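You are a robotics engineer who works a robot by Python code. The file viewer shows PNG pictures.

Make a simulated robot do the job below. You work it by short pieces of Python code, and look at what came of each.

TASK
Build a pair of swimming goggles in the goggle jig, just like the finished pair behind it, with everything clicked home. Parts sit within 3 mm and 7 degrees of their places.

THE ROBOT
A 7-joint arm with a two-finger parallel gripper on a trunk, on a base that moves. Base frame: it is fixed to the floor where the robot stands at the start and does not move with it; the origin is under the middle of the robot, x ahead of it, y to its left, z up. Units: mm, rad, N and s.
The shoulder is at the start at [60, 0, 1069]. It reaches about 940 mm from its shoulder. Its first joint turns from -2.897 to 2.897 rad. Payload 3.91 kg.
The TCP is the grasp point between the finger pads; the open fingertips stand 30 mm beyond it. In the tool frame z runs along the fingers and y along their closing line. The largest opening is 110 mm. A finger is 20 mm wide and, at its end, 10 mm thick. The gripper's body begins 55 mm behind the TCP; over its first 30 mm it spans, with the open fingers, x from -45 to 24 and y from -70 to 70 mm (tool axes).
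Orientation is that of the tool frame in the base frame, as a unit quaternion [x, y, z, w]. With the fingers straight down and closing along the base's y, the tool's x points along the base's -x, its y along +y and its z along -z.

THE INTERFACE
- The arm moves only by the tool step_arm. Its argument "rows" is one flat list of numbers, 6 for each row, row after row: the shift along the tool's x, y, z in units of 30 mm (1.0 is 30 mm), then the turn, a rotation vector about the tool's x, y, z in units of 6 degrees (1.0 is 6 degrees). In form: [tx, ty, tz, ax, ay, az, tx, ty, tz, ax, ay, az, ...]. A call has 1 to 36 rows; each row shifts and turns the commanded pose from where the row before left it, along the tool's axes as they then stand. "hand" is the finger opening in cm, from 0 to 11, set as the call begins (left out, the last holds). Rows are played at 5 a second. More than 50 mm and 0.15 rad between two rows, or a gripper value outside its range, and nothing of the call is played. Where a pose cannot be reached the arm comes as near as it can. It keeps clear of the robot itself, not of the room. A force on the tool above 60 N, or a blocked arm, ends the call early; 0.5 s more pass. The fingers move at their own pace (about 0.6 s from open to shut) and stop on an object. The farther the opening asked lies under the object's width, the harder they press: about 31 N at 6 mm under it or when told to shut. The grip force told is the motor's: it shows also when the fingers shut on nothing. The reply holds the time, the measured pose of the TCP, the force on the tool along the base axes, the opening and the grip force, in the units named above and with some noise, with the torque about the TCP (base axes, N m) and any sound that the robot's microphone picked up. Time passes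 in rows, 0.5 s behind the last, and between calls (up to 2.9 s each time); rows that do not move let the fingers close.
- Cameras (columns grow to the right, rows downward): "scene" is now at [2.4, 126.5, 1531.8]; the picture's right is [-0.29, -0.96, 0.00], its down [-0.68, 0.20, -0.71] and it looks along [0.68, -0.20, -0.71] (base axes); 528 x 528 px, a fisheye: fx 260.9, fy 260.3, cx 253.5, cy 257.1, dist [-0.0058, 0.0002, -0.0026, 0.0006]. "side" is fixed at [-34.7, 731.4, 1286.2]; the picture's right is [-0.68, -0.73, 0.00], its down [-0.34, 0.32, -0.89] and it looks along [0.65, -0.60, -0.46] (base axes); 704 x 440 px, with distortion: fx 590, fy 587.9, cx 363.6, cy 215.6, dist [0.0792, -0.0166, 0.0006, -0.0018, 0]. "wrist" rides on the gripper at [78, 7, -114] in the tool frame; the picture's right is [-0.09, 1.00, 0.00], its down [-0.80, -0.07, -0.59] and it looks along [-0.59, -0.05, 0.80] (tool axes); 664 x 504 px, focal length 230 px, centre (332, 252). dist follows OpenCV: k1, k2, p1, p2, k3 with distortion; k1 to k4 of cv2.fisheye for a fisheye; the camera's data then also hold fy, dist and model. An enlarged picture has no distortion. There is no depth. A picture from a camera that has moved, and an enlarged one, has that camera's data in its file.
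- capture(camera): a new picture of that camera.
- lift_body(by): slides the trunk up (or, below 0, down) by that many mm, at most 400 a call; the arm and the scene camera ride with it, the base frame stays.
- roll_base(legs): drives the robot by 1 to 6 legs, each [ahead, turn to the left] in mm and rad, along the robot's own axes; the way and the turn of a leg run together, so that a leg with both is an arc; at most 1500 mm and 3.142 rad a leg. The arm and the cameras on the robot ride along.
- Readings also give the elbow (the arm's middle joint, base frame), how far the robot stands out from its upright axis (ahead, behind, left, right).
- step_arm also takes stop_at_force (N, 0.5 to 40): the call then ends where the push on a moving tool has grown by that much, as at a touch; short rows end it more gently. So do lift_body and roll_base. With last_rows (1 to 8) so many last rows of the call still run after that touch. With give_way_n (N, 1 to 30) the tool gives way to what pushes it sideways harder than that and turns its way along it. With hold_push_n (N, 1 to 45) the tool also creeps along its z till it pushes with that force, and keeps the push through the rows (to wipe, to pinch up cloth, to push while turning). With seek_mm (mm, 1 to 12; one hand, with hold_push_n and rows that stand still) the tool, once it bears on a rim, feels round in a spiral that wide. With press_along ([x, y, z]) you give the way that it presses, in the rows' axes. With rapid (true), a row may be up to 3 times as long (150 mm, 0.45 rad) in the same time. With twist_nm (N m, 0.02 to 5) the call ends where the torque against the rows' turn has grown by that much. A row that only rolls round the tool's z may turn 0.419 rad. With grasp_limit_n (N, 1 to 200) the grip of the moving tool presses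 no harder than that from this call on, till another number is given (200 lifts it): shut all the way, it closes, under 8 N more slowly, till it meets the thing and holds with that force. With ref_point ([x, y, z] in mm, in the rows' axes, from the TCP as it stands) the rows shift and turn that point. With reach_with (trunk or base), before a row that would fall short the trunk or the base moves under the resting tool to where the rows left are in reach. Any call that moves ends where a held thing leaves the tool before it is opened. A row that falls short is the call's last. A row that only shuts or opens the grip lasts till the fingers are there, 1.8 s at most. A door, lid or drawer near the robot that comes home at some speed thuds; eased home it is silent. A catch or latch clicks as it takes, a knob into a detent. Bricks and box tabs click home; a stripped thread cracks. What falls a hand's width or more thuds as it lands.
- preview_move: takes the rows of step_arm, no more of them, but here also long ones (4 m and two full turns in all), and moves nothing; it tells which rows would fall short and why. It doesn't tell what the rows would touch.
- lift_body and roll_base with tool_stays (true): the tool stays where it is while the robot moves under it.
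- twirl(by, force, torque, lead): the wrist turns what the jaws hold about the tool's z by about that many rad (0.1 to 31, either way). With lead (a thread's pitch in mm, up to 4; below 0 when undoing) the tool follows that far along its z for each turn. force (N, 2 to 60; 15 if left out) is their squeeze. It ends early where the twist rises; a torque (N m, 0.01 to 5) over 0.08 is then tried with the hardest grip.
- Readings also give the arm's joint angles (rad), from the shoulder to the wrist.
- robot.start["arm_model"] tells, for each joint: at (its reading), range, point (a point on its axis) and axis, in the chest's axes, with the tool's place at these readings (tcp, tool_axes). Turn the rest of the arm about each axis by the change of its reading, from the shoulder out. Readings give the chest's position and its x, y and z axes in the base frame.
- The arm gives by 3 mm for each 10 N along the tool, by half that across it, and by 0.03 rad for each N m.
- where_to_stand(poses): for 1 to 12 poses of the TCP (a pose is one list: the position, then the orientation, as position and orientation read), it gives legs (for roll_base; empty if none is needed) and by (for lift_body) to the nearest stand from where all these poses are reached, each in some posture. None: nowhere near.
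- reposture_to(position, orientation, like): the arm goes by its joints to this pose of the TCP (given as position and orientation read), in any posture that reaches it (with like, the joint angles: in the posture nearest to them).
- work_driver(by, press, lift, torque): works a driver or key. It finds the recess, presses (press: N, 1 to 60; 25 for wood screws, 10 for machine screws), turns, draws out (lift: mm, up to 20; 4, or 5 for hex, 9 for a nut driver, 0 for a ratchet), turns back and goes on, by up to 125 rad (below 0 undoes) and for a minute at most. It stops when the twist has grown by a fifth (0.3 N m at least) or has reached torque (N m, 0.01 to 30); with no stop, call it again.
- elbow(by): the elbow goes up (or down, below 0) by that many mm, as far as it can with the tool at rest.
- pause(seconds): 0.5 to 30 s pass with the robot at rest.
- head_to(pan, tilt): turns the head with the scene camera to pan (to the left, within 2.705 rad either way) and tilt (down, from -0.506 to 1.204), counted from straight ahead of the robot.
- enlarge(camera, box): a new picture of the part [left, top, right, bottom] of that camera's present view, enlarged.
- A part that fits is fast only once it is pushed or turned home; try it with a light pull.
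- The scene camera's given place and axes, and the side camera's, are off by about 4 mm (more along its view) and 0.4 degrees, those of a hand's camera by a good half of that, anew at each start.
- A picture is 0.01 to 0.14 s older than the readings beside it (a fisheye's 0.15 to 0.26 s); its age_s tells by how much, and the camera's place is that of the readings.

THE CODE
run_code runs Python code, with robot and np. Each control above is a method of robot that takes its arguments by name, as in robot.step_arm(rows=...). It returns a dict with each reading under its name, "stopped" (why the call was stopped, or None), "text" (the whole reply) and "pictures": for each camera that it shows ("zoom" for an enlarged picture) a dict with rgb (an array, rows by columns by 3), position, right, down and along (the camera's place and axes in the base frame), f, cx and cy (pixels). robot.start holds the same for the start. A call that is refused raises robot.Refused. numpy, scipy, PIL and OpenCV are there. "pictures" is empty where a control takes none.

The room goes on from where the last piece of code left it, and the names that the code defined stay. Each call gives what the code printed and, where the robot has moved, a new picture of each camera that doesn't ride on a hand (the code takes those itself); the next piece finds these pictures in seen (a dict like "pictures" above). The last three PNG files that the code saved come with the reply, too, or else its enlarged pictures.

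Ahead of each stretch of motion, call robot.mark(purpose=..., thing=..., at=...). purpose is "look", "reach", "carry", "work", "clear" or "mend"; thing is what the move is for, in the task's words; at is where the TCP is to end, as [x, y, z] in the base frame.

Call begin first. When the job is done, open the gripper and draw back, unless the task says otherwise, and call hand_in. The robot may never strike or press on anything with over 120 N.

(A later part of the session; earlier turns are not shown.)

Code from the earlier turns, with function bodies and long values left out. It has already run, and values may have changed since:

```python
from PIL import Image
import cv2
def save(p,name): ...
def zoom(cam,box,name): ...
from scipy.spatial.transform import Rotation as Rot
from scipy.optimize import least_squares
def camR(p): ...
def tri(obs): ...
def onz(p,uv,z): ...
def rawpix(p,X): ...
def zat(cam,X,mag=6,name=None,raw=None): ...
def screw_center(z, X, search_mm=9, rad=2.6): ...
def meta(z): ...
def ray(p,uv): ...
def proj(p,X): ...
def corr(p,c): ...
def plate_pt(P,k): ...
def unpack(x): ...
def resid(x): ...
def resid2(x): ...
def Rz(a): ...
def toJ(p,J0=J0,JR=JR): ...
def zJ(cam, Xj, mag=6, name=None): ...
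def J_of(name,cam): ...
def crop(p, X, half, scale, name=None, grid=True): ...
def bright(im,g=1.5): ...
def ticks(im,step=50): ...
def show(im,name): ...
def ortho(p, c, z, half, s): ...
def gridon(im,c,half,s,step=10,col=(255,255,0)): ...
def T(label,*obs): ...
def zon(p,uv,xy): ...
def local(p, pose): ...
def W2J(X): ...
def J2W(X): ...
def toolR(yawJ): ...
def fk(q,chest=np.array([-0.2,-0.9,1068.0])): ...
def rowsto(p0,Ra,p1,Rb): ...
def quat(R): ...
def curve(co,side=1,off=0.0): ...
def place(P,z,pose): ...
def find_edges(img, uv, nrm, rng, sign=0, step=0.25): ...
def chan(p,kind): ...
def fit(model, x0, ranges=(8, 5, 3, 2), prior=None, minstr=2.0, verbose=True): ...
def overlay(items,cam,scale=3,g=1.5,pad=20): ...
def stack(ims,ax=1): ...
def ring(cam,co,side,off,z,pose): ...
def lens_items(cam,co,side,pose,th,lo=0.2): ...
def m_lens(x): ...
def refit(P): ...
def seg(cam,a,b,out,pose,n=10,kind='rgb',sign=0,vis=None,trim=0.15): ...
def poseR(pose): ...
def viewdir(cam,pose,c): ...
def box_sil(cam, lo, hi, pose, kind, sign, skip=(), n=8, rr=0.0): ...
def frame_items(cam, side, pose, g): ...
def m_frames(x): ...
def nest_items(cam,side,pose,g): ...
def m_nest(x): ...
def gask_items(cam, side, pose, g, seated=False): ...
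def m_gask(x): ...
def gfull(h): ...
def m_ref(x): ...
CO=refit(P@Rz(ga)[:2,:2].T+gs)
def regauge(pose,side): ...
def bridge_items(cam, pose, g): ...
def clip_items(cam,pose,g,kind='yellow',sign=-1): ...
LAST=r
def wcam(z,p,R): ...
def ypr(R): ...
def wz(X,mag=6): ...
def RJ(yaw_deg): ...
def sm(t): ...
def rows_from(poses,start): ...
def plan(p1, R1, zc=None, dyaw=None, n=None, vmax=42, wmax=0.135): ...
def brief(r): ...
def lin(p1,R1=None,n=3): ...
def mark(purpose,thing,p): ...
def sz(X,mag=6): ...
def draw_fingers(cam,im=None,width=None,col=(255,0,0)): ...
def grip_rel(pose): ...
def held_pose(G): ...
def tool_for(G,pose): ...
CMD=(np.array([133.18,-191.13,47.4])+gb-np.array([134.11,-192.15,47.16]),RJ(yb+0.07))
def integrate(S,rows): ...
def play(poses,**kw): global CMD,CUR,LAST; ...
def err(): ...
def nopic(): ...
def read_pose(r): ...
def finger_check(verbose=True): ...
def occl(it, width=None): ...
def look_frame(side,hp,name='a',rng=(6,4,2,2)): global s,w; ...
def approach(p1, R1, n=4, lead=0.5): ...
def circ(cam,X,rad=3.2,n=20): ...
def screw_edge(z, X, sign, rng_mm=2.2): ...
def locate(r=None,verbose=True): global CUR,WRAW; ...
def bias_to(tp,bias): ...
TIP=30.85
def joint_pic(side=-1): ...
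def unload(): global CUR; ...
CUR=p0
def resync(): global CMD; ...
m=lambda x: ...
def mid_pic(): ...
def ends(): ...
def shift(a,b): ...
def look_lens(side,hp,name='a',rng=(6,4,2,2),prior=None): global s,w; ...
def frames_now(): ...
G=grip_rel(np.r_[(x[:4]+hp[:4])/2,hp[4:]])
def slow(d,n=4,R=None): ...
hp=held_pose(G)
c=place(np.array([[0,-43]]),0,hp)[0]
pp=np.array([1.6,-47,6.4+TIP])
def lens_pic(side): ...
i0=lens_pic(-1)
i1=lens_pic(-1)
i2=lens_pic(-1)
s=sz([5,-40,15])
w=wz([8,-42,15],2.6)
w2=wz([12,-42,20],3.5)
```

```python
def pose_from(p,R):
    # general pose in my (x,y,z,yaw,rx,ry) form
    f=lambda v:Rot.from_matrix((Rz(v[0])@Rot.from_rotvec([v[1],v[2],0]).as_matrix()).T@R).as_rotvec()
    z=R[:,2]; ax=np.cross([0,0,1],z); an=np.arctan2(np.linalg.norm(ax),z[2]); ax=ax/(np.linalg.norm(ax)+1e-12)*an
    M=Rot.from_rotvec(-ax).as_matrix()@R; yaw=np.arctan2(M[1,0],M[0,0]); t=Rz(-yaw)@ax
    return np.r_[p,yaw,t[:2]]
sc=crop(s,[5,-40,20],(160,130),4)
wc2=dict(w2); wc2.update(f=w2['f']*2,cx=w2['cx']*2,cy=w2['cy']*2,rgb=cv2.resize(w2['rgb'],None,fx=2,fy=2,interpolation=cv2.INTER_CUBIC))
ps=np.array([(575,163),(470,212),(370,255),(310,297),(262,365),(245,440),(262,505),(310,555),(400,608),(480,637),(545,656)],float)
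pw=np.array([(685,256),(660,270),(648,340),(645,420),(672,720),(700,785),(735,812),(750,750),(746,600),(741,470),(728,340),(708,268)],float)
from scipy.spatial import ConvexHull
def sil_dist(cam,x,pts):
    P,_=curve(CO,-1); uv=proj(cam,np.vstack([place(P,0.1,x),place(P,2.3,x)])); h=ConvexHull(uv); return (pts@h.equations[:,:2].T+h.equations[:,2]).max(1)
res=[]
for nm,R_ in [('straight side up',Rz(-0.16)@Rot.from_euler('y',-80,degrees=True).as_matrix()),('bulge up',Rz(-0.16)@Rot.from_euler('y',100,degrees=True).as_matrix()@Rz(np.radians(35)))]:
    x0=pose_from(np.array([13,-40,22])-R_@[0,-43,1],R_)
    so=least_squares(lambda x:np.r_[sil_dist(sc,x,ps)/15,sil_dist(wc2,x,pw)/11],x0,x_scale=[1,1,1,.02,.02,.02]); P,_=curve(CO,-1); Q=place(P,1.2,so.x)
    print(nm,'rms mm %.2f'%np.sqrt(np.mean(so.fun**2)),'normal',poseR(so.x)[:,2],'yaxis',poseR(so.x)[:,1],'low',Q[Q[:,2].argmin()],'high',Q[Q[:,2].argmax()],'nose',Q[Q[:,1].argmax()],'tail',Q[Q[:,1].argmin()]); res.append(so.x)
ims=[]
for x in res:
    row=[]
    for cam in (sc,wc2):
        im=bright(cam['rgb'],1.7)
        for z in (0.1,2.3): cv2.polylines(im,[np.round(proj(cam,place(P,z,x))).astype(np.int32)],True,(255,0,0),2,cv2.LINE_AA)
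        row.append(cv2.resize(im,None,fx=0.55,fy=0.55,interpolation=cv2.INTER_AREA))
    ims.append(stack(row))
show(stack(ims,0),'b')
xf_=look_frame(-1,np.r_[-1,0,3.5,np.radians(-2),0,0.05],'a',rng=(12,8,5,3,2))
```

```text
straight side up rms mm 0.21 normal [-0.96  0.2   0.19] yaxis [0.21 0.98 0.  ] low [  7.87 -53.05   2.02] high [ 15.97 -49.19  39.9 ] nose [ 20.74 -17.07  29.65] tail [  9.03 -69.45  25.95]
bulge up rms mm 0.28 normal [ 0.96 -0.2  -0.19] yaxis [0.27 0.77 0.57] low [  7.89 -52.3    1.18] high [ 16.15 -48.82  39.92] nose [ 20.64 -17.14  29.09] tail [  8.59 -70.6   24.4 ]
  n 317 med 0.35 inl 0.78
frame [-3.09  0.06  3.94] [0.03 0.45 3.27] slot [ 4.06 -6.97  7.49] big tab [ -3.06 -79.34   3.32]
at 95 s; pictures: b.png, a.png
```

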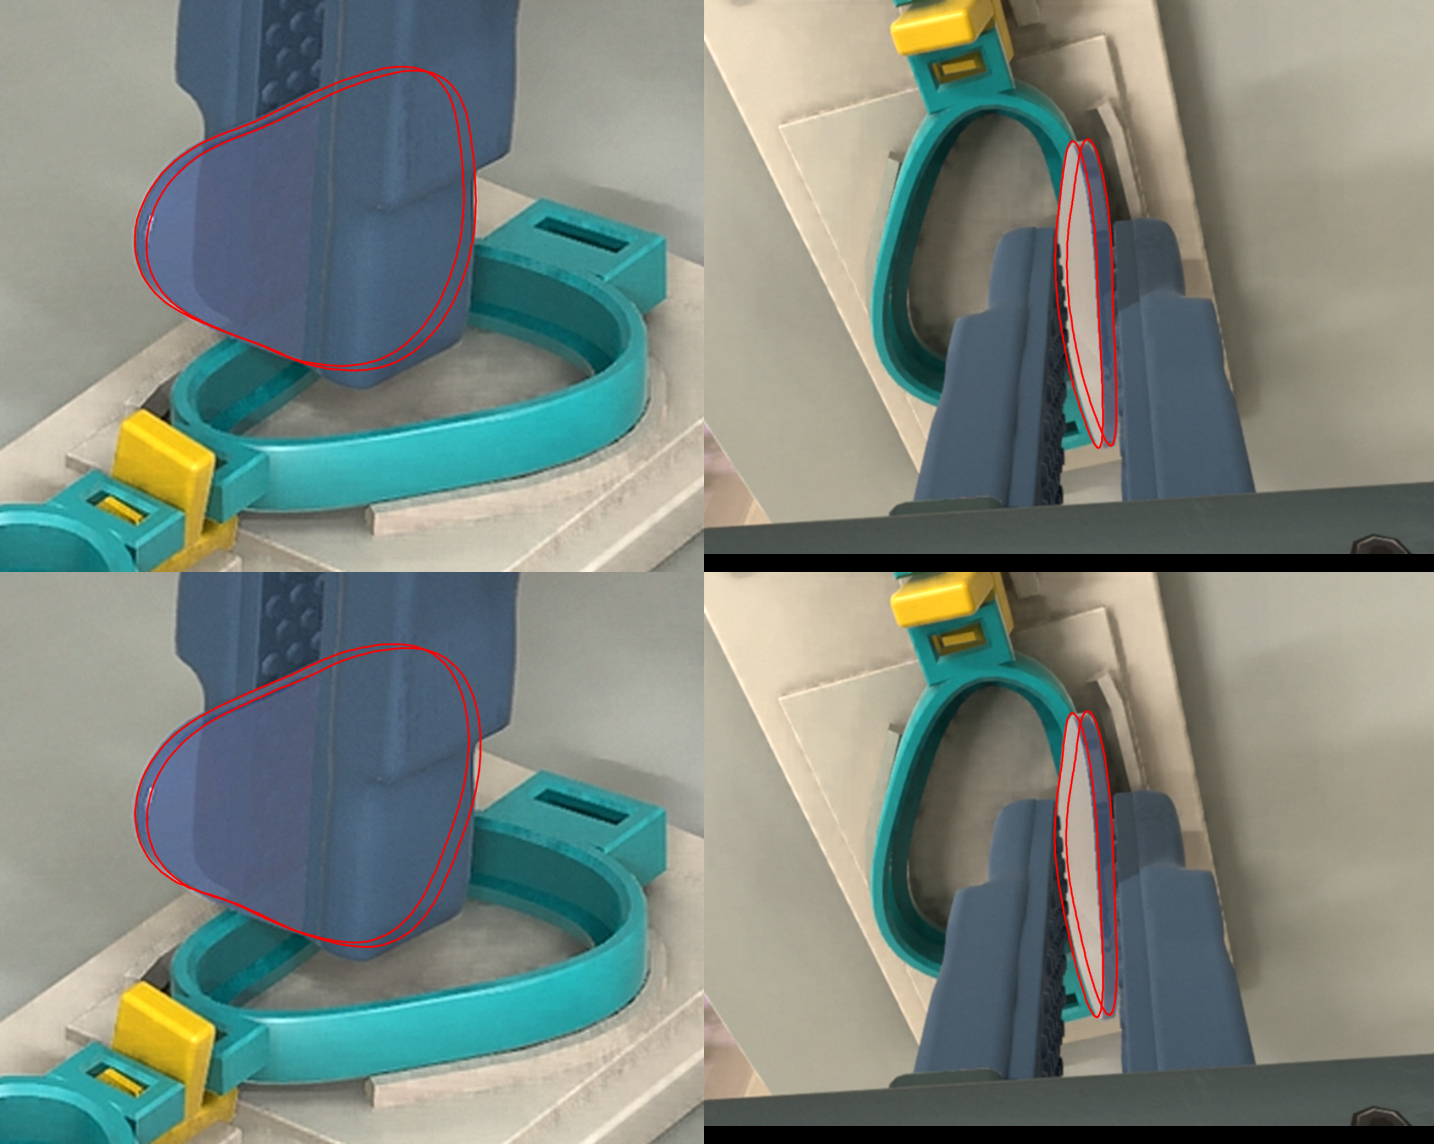

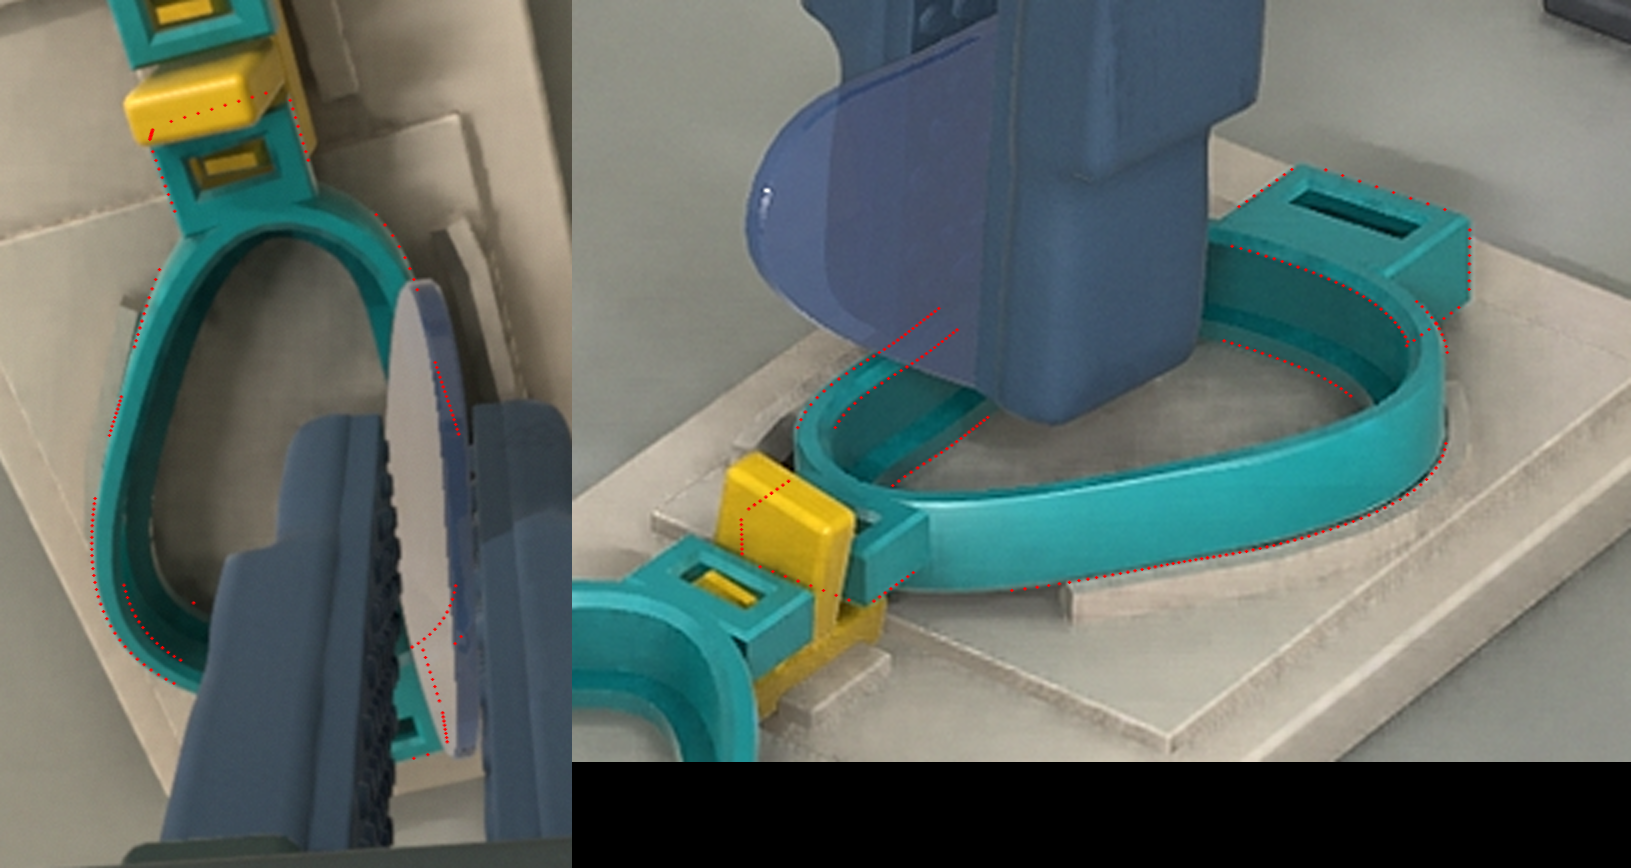

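```python
xL=res[0]
mark('mend','right lens and frame',[17.3,-48,38.5])
CUR=(CMD[0].copy(),CMD[1]); p0=CUR[0].copy(); p1=np.array([13.9,-47.5,37.0]); p2=np.array([17.0,-47.5,37.7])
path=[(p0+(p1-p0)*f,CUR[1]) for f in np.arange(1,7)/6]+[(p1+(p2-p1)*f,CUR[1]) for f in (0.4,0.75,1.0)]
play(path); locate(); err()
def look_mishap():
    global s,w2,sc,wc2
    s=sz([5,-40,15]); w2=wz(CUR[0]+[0,8,-22],3.2); sc=crop(s,[5,-40,20],(160,130),2.5)
    show(stack([ticks(bright(sc['rgb'],1.8)),ticks(bright(w2['rgb'],1.7))]),'b')
xf_=look_frame(-1,np.r_[0,0,2.8,0,0,0.02],'a',rng=(12,8,5,3,2)); look_mishap()
```

```text
time: 97.4 | position: [530.4, 121.5, 797.1] | contact_force: [1.2, 1.8, 4.2] | torque: [-0.04, 0.1, 0.03] | width: 7.4 | finger_force: 31.2 | joints allow a turn about the tool's z of: [2.269, -5.934]
screws ['r1', 'r2'] rms px 0.02 
 TCP [ 16.84 -48.04  39.59] ypr [-99.23  -0.05   0.09] tip [ 16.79 -48.07   9.59] 
 vs reading [-0.37  0.31  0.19] [ 0.01 -0.01 -0.03] sd [0.23 0.23 0.36] [0.08 0.11 0.07]
 actual-cmd [-0.16 -0.54  1.89] [-0.09  0.09  0.28] q [-0.485, 0.78, -0.422, 2.131, 0.829, 0.4, 1.122] chest [70.4, 5.5, 1068.8]
  n 317 med 0.42 inl 0.71
frame [-1.04  1.95  3.73] [-0.42 -0.42  0.71] slot [ 5.89 -5.07  7.7 ] big tab [ -1.62 -77.45   4.32]
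at 98 s; pictures: scene, side, a.png, b.png
```

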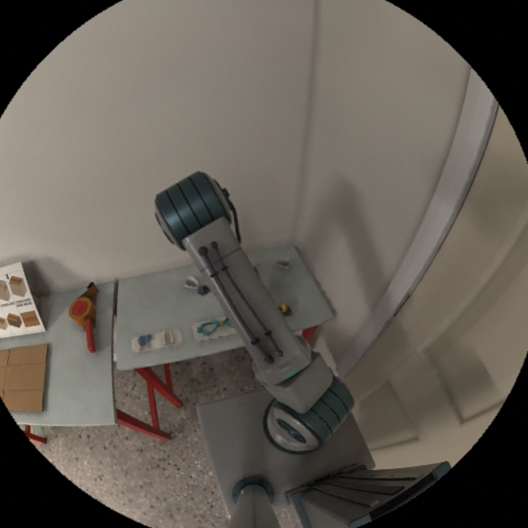

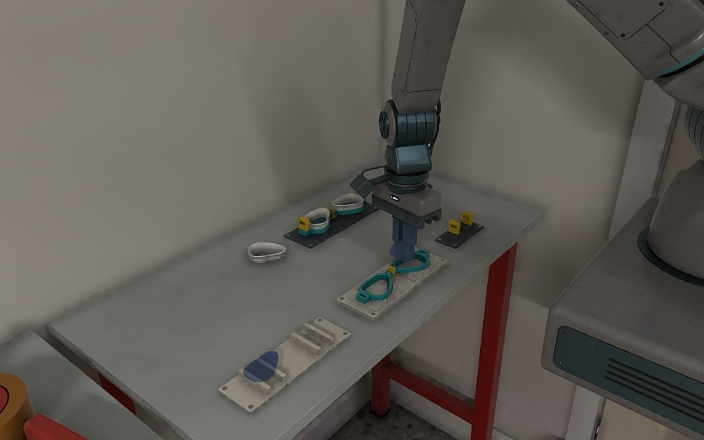

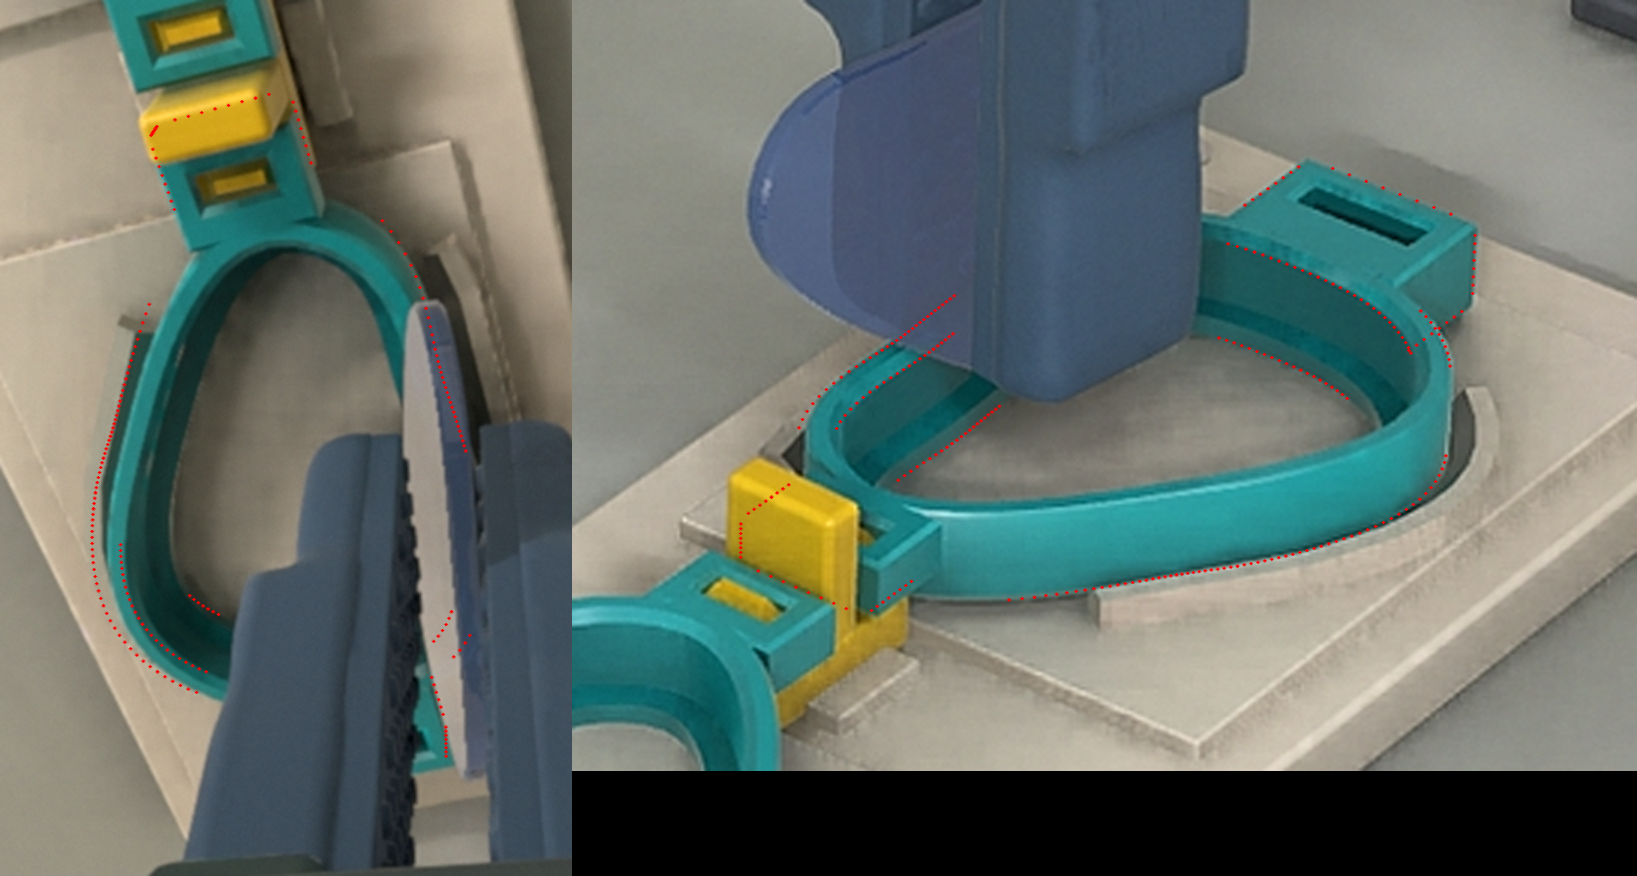

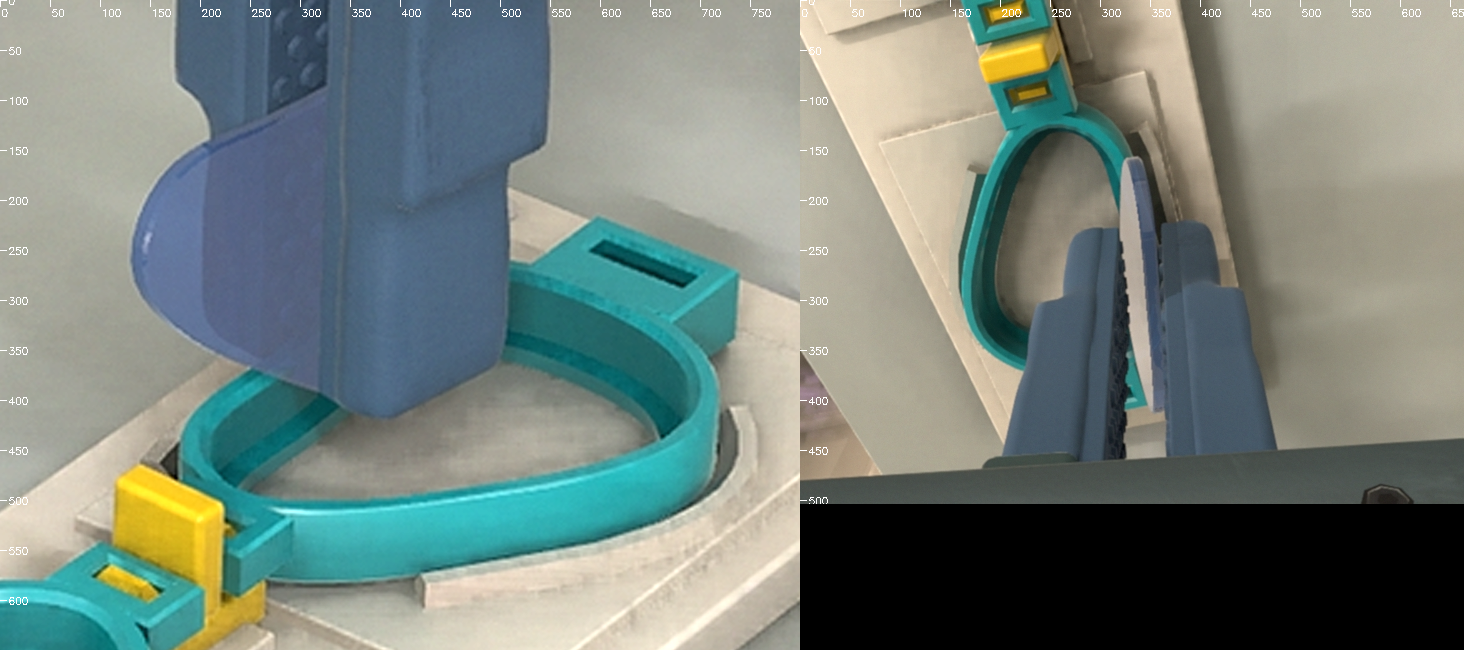

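```python
mark('mend','right lens',[14,-48,48])
play([(CUR[0]+[-0.5,0,1.0],CUR[1])]*2,hand=1.25); locate(verbose=False); look_mishap(); i0=np.array(Image.open('b.png'))
play(lin(CUR[0]+[0,0,7],CUR[1],4)); locate(); err(); look_mishap(); i1=np.array(Image.open('b.png')); show(stack([i0,i1],0),'b')
```

```text
time: 98.0 | position: [528.6, 121.0, 796.4] | contact_force: [-0.1, -0.1, 0.2] | torque: [0.0, 0.02, 0.01] | width: 12.5 | finger_force: 0.1 | joints allow a turn about the tool's z of: [2.269, -5.934]
time: 99.2 | position: [529.4, 119.9, 803.5] | contact_force: [1.1, -0.2, 0.1] | torque: [0.01, -0.02, 0.01] | width: 12.5 | finger_force: 0.1 | joints allow a turn about the tool's z of: [2.269, -5.934]
screws ['r1', 'r2'] rms px 0.02 
 TCP [ 16.2  -48.77  46.56] ypr [-99.34  -0.13   0.14] tip [ 16.12 -48.84  16.56] 
 vs reading [0.21 1.03 0.75] [ 0.01 -0.04  0.02] sd [0.23 0.24 0.38] [0.08 0.11 0.07]
 actual-cmd [-0.25 -1.27  0.86] [-0.21  0.01  0.34] q [-0.496, 0.764, -0.438, 2.138, 0.817, 0.412, 1.131] chest [70.5, 5.5, 1068.9]
at 99 s; pictures: scene, side, b.png
```

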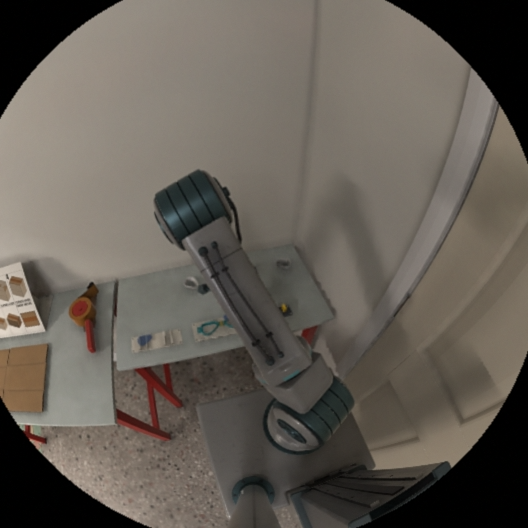

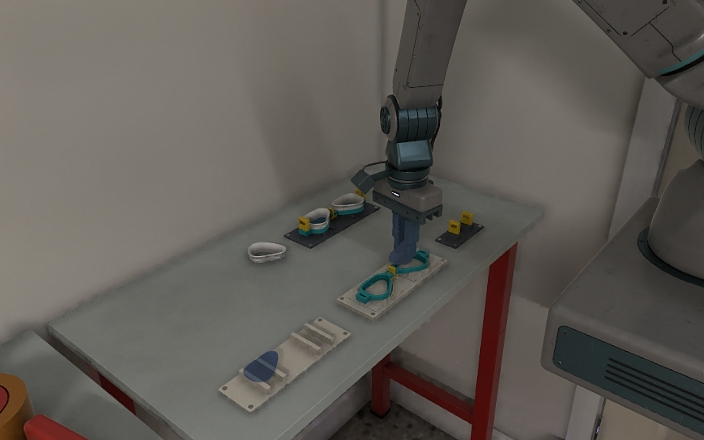

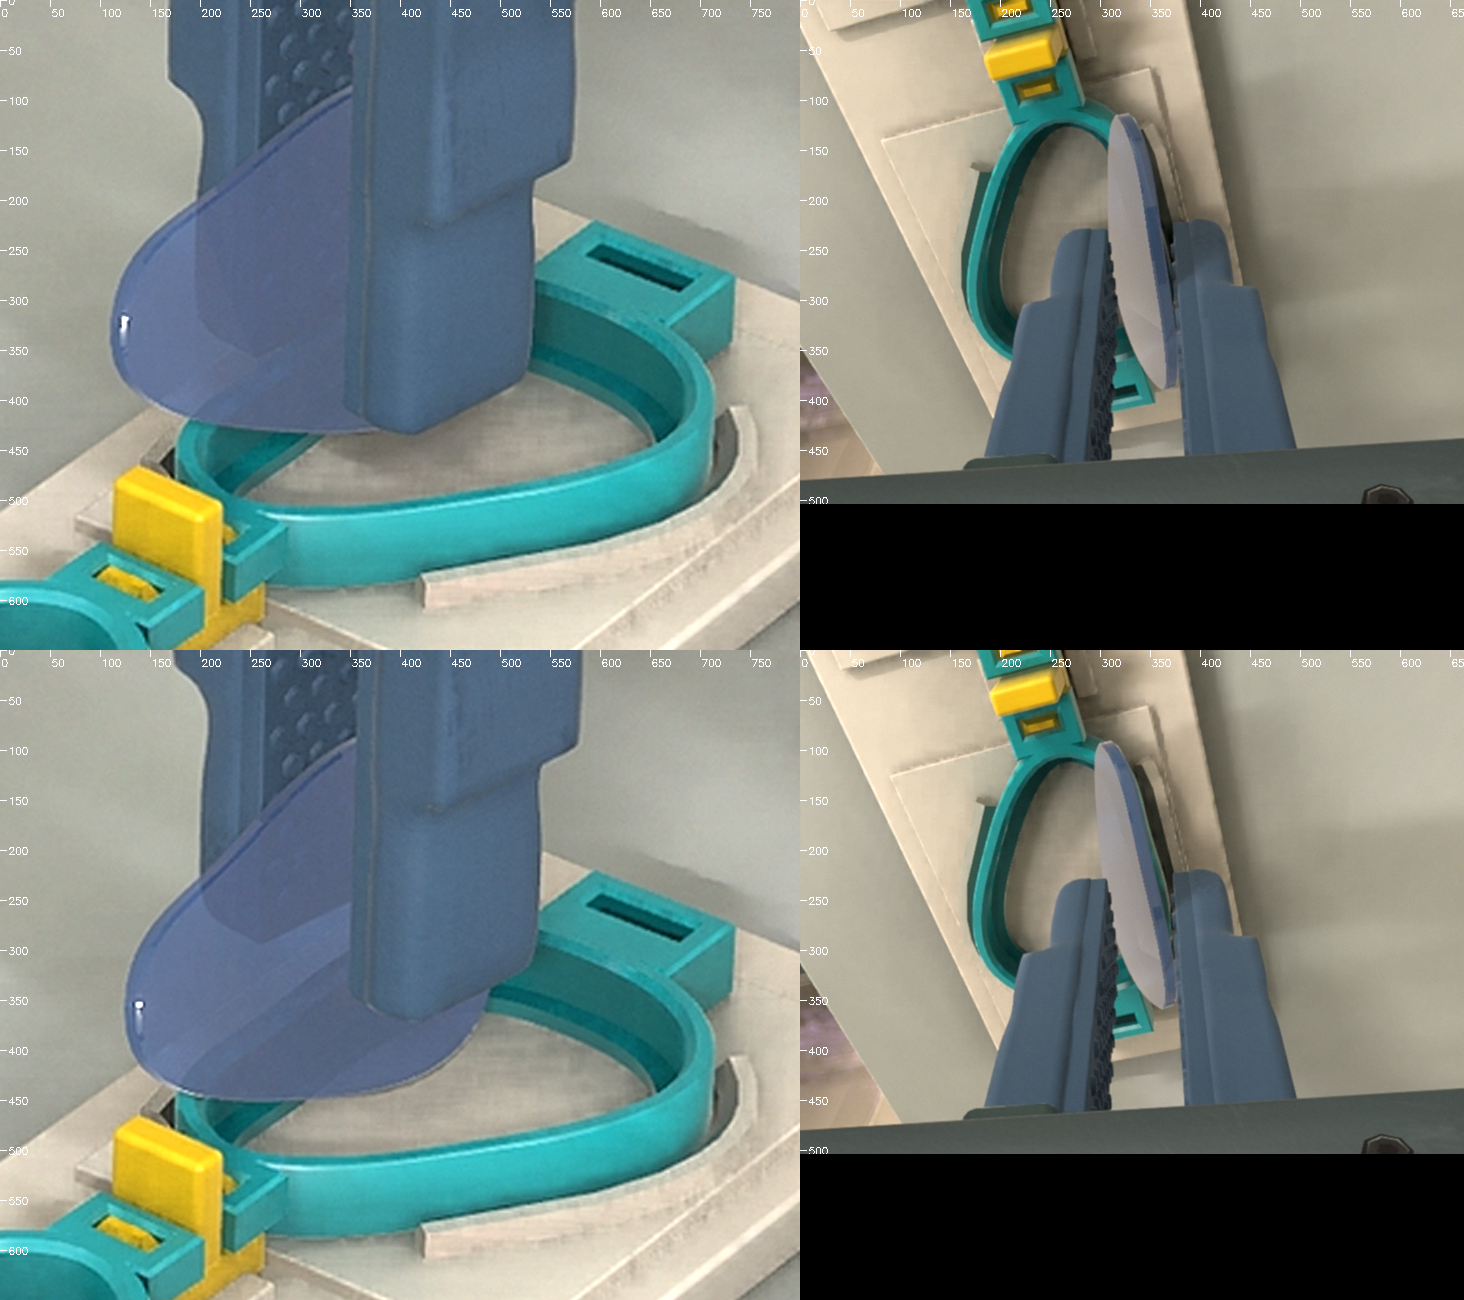

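```python
def sil_items(cam,x,side=-1,kind='rgb',sign=0):
    X,Tn,Nn,f=ring(cam,CO,side,0,0.2,x); X2,T2,N2,f2=ring(cam,CO,side,0,2.16,x)
    up=(poseR(x)[:,2]@(cam['position']-x[:3]))>0
    return [(cam,X,Tn,Nn,(f>0.02) if up else (f<-0.02),kind,sign),(cam,X2,T2,N2,(f2<-0.02) if up else (f2>0.02),kind,sign)]
ps=np.array([(352,88),(300,140),(250,190),(200,232),(160,272),(132,320),(124,370),(135,410),(180,440),(250,450),(330,446),(400,430),(450,400),(483,355)],float)
pw=np.array([(305,90),(295,105),(297,160),(308,225),(330,295),(350,340),(368,359),(377,345),(372,280),(358,220),(335,150),(318,103)],float)
R_=Rot.from_euler('x',-20,degrees=True).as_matrix()@Rz(-0.1)@Rot.from_euler('y',-72,degrees=True).as_matrix(); x0=pose_from(np.array([14,-38,21])-R_@[0,-43,1],R_)
so=least_squares(lambda x:np.r_[sil_dist(sc,x,ps)/9,sil_dist(w2,x,pw)/5],x0,x_scale=[1,1,1,.02,.02,.02]); xL=so.x
def lens_info(x):
    P,_=curve(CO,-1); Q=place(P,1.2,x); print('normal',poseR(x)[:,2],'yaxis',poseR(x)[:,1],'low',Q[Q[:,2].argmin()],'high',Q[Q[:,2].argmax()],'nose',Q[Q[:,1].argmax()],'tail',Q[Q[:,1].argmin()],'apex',Q[P[:,0].argmin()])
print(np.sqrt(np.mean(so.fun**2))); lens_info(xL)
mark('mend','right lens',[11,-46,46.5])
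play(lin([12,-47,46.5],RJ(-97),3))
play([CUR]*3,hand=0,grasp_limit_n=15); locate(); err(); look_mishap()
```

```text
0.49556534472313285
normal [-0.95  0.08  0.31] yaxis [ 0.    0.97 -0.23] low [  9.34 -50.15   1.  ] high [ 21.22 -52.44  37.3 ] nose [ 18.92 -10.98  20.34] tail [ 13.65 -65.98  17.81] apex [  9.16 -54.37   1.5 ]
time: 100.1 | position: [525.0, 121.0, 804.4] | contact_force: [-0.2, -0.1, 0.0] | torque: [0.01, 0.02, 0.0] | width: 12.5 | finger_force: 0.1 | joints allow a turn about the tool's z of: [2.269, -5.934]
time: 101.6 | position: [525.1, 121.2, 804.3] | contact_force: [0.2, 0.0, -0.1] | mean force: [-0.04, -0.15, 0.09] | torque: [-0.03, -0.01, -0.01] | width: 1.4 | finger_force: 15.2 | joints allow a turn about the tool's z of: [2.269, -5.934]
screws ['r1', 'r2'] rms px 0.02 
 TCP [ 11.75 -46.49  46.25] ypr [-96.55  -0.24  -0.19] tip [ 11.85 -46.61  16.25] 
 vs reading [-0.16  1.43 -0.36] [0.03 0.02 0.06] sd [0.25 0.25 0.38] [0.08 0.11 0.08]
 actual-cmd [-0.49 -0.74  0.63] [ 0.24 -0.23  0.15] q [-0.49, 0.756, -0.419, 2.154, 0.81, 0.389, 1.094] chest [70.4, 5.5, 1068.9]
at 102 s; pictures: scene, side, b.png
```

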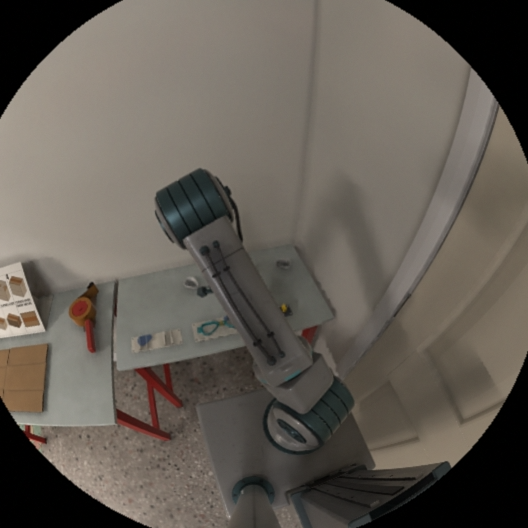

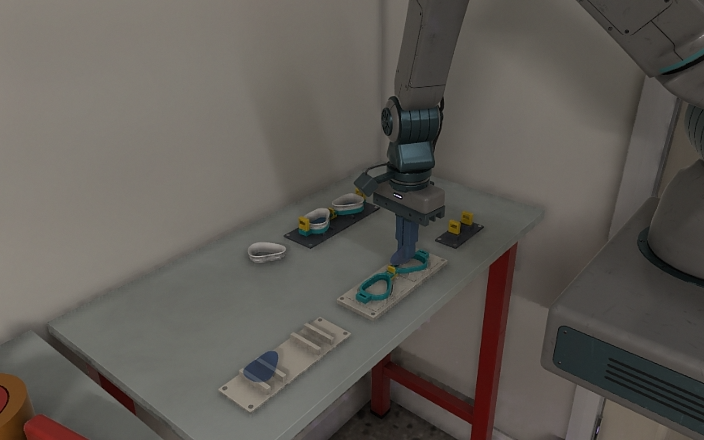

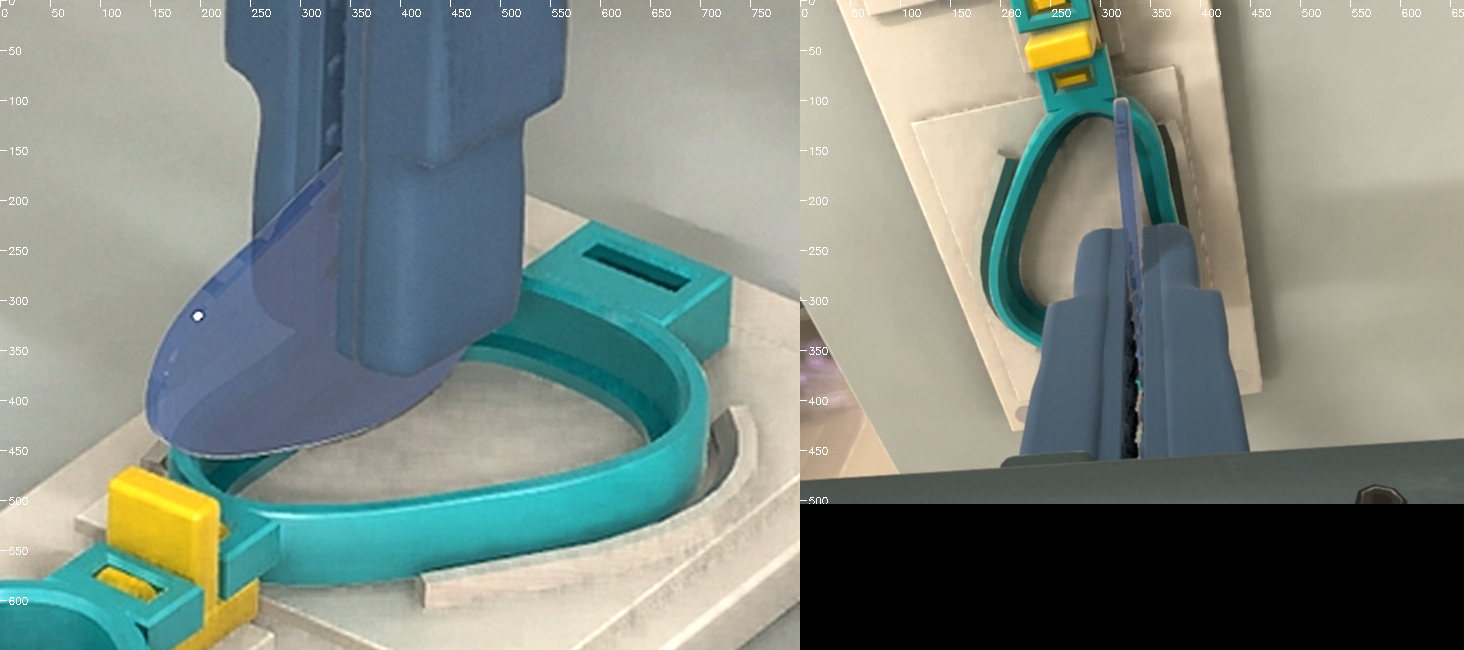

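```python
def lens_in_hand(v):
    # v: tool x, tool z of lens centre, in-plane turn
    Rl=np.array([[0,1,0],[0,0,-1],[-1,0,0]],float)  # columns: lens x -> -z tool, lens y -> +x tool, lens z -> -y tool
    Rl=Rl@Rz(v[2]); R=CUR[1]@Rl; c=CUR[0]+CUR[1]@[v[0],0,v[1]]
    return pose_from(c-R@[0,-43,1.18],R)
ps=np.array([(340,157),(300,197),(250,243),(200,295),(165,345),(146,400),(155,433),(180,452),(230,459),(300,450),(370,430),(420,402),(462,360)],float)
pw=np.array([(321,97)],float)
so=least_squares(lambda v:np.r_[sil_dist(sc,lens_in_hand(v),ps)/9,sil_dist(w2,lens_in_hand(v),pw)/5],[8,24,0.4]); print(so.x,np.degrees(so.x[2]),np.sqrt(np.mean(so.fun**2))); vL=so.x
m=lambda v:occl(sil_items(s,lens_in_hand(v)),4.5); vL=fit(m,vL,(3,2,2),prior=lambda v:sil_dist(w2,lens_in_hand(v),pw)); print(vL,np.degrees(vL[2])); xL=lens_in_hand(vL); lens_info(xL)
show(overlay(m(vL),s,5,pad=30),'a')
G=grip_rel(xL)
def lens_lean(phi,d0,zf,F=(0.6,0.2)):
    # lens leaning by phi from upright, foot d0 from its home place
    R=Rot.from_euler('y',-(90-phi),degrees=True).as_matrix(); foot=np.array([F[0]-20.87+d0,F[1]-52.29,zf])
    return pose_from(foot-R@[-20.87,-52.29,0],R)
from scipy.spatial import cKDTree
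def lens_clear(x,F=(0.6,0.2)):
    P,N=curve(CO,-1); Q=np.vstack([place(P,0,x),place(P,2.3,x)]); d,i=cKDTree(P+F).query(Q[:,:2]); off=((Q[:,:2]-P[i]-F)*N[i]).sum(1)
    return np.max(np.minimum(off-0.47,11-Q[:,2])), np.max(np.minimum(off+2.7,4-Q[:,2]))
def finger_low(tp,tR,w=2.3):
    C=np.array([[a,b,TIP] for a in (-10,10) for b in (-w/2-10.3,w/2+10.3)]); Q=tp+C@tR.T; return Q[Q[:,2].argmin()]
for phi in (0,20,30,40):
    for d0 in np.arange(0,12,0.5):
        if max(lens_clear(lens_lean(phi,d0,4.5)))<0: break
    tp,tR=tool_for(G,lens_lean(phi,d0,4.5)); print(phi,d0,tp,ypr(tR),'lowest finger corner',finger_low(tp,tR), robot.preview_move(rows=rowsto(CUR[0],CUR[1],tp,tR))['text'])
```

```text
[ 6.92 26.49  0.33] 18.965563198364723 0.14900468395633057
  n 104 med 0.39 inl 0.70
[ 7.38 26.43  0.3 ] 17.42777209398925
normal [-0.99  0.11 -0.  ] yaxis [ 0.11  0.95 -0.3 ] low [ 11.66 -48.59   1.88] high [ 11.33 -50.2   40.21] nose [16.08 -9.49 21.02] tail [  9.76 -64.57  18.74] apex [ 10.99 -54.36   2.71]
0 8.5 [-12.95 -57.76  48.38] [-90.    17.43  -0.  ] lowest finger corner [ -1.5  -58.06  15.95] every row is in reach
20 6.0 [ -0.37 -57.76  46.13] [-93.1   17.78  19.37] lowest finger corner [ -0.7  -58.06  11.75] every row is in reach
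30 4.5 [  5.15 -57.76  43.09] [-94.7   18.23  29.03] lowest finger corner [ -1.15 -58.06   9.28] every row is in reach
40 3.5 [ 10.53 -57.76  38.87] [-96.39  18.89  38.67] lowest finger corner [ -1.54 -58.06   6.67] every row is in reach
at 102 s; pictures: scene, side, a.png
```

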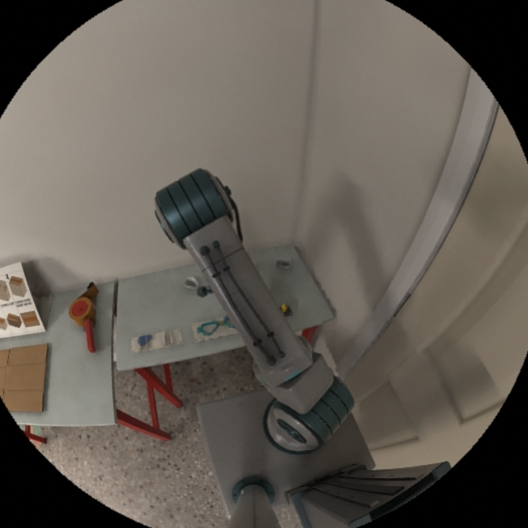

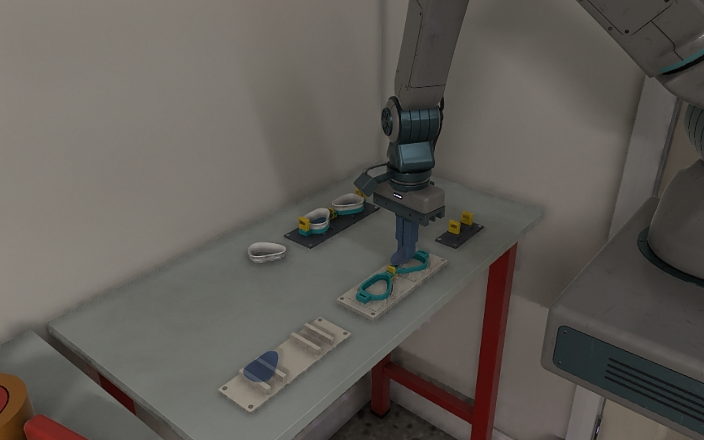

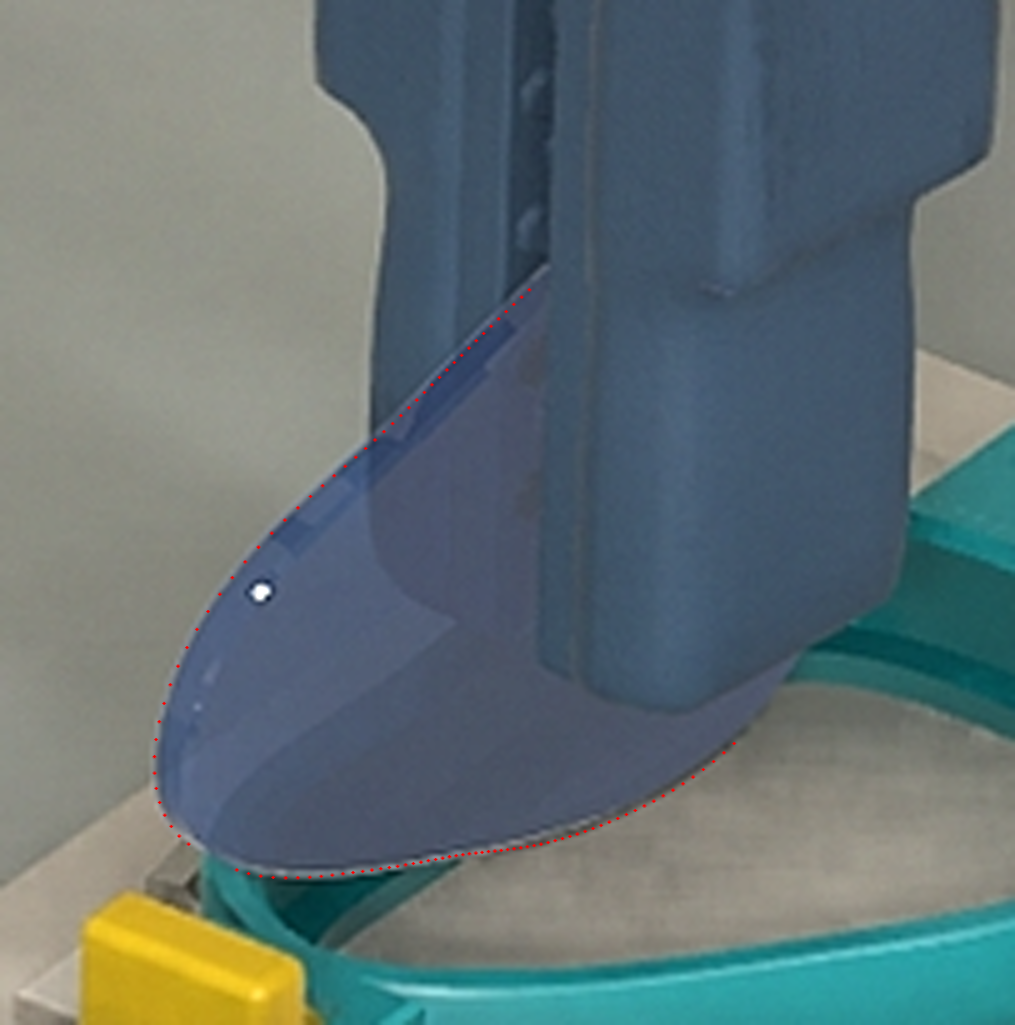

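```python
def tool_path(keys,ns):
    # piecewise path through tool poses, turning about the fingertips
    out=[]; p0,Ra=CUR
    for (p1,Rb),n in zip(keys,ns):
        t0=p0+30*Ra[:,2]; t1=p1+30*Rb[:,2]; rv=Rot.from_matrix(Rb@Ra.T).as_rotvec()
        for i in range(1,n+1):
            f=sm(i/n) if n>3 else i/n; R=Rot.from_rotvec(rv*f).as_matrix()@Ra; out.append((t0+(t1-t0)*f-30*R[:,2],R))
        p0,Ra=p1,Rb
    return out
G=grip_rel(lens_in_hand((vL*2+so.x)/3))
path=tool_path([(CUR[0]+[0,0,9],CUR[1]),tool_for(G,lens_lean(40,6.5,9))],[2,12])
for p,R in path:
    x_=pose_from(p+R@G[0],R@G[1]); print(np.round(lens_clear(x_),1),finger_low(p,R),end=';')
mark('mend','right lens',path[-1][0])
play(path); locate(); err(); print(LAST['joint angles'])
xh=pose_from(CUR[0]+CUR[1]@G[0],CUR[1]@G[1]); lens_info(xh)
s=sz([0,-42,15]); w2=wz([-3,-42,18],3.2)
m=lambda x:occl(sil_items(s,x)+sil_items(w2,x),4.5); xL=fit(m,xh,(6,4,2,2)); lens_info(xL)
show(stack([overlay(m(xL),s,4,pad=50),overlay(m(xL),w2,2,pad=60)]),'a')
```

```text
[-2.1 -2.5] [  1.62 -35.38  19.82];[-3.6 -6.9] [  1.62 -35.38  24.32];[-4.  -6.8] [ 21.75 -57.89  24.19];[-5.  -6.6] [ 20.79 -57.97  23.4 ];[-5.7 -6.5] [ 19.3  -58.08  22.21];[-5.7 -7.7] [ 17.37 -58.18  20.73];[-5.4 -7.4] [ 15.09 -58.24  19.08];[-5.  -7.2] [ 12.57 -58.26  17.37];[-4.8 -6.8] [  9.95 -58.23  15.71];[-4.3 -6.3] [  7.38 -58.15  14.21];[-3.9 -5.7] [  5.05 -58.05  12.94];[-3.3 -5.2] [  3.15 -57.94  11.96];[-3. -5.] [  1.88 -57.86  11.34];[-2.7 -5. ] [  1.41 -57.83  11.11];time: 104.7 | position: [529.6, 110.6, 799.2] | contact_force: [1.3, 0.0, 0.3] | torque: [0.02, 0.02, 0.0] | width: 1.4 | finger_force: 16.1 | joints allow a turn about the tool's z of: [2.269, -5.585]
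screws ['j2'] rms px 0.04 
 TCP [ 14.35 -56.75  41.31] ypr [-96.72  19.81  38.5 ] tip [ -3.94 -47.33  19.47] 
 vs reading [-0.56  2.29 -0.2 ] [ 0.02  0.   -0.03] sd [0.59 0.36 0.6 ] [0.11 0.11 0.12]
 actual-cmd [ 0.41  0.33 -1.34] [-0.01  0.03  0.11] q [-0.237, 1.044, -0.384, 1.667, 0.607, 1.318, 1.178] chest [70.6, 5.4, 1068.8]
[-0.237, 1.044, -0.384, 1.667, 0.607, 1.318, 1.178]
normal [-0.77  0.    0.64] yaxis [0. 1. 0.] low [-13.78 -50.75   7.77] high [ 10.99 -45.45  37.33] nose [  4.37 -12.99  29.41] tail [  0.69 -66.68  25.04] apex [-13.78 -50.75   7.77]
  n 178 med 0.25 inl 0.80
normal [-0.78  0.    0.63] yaxis [0.01 1.   0.01] low [-12.14 -52.22   8.78] high [ 12.01 -47.07  38.88] nose [  5.7  -14.57  30.88] tail [  1.88 -68.24  26.33] apex [-12.14 -52.22   8.78]
at 105 s; pictures: scene, side, a.png
```

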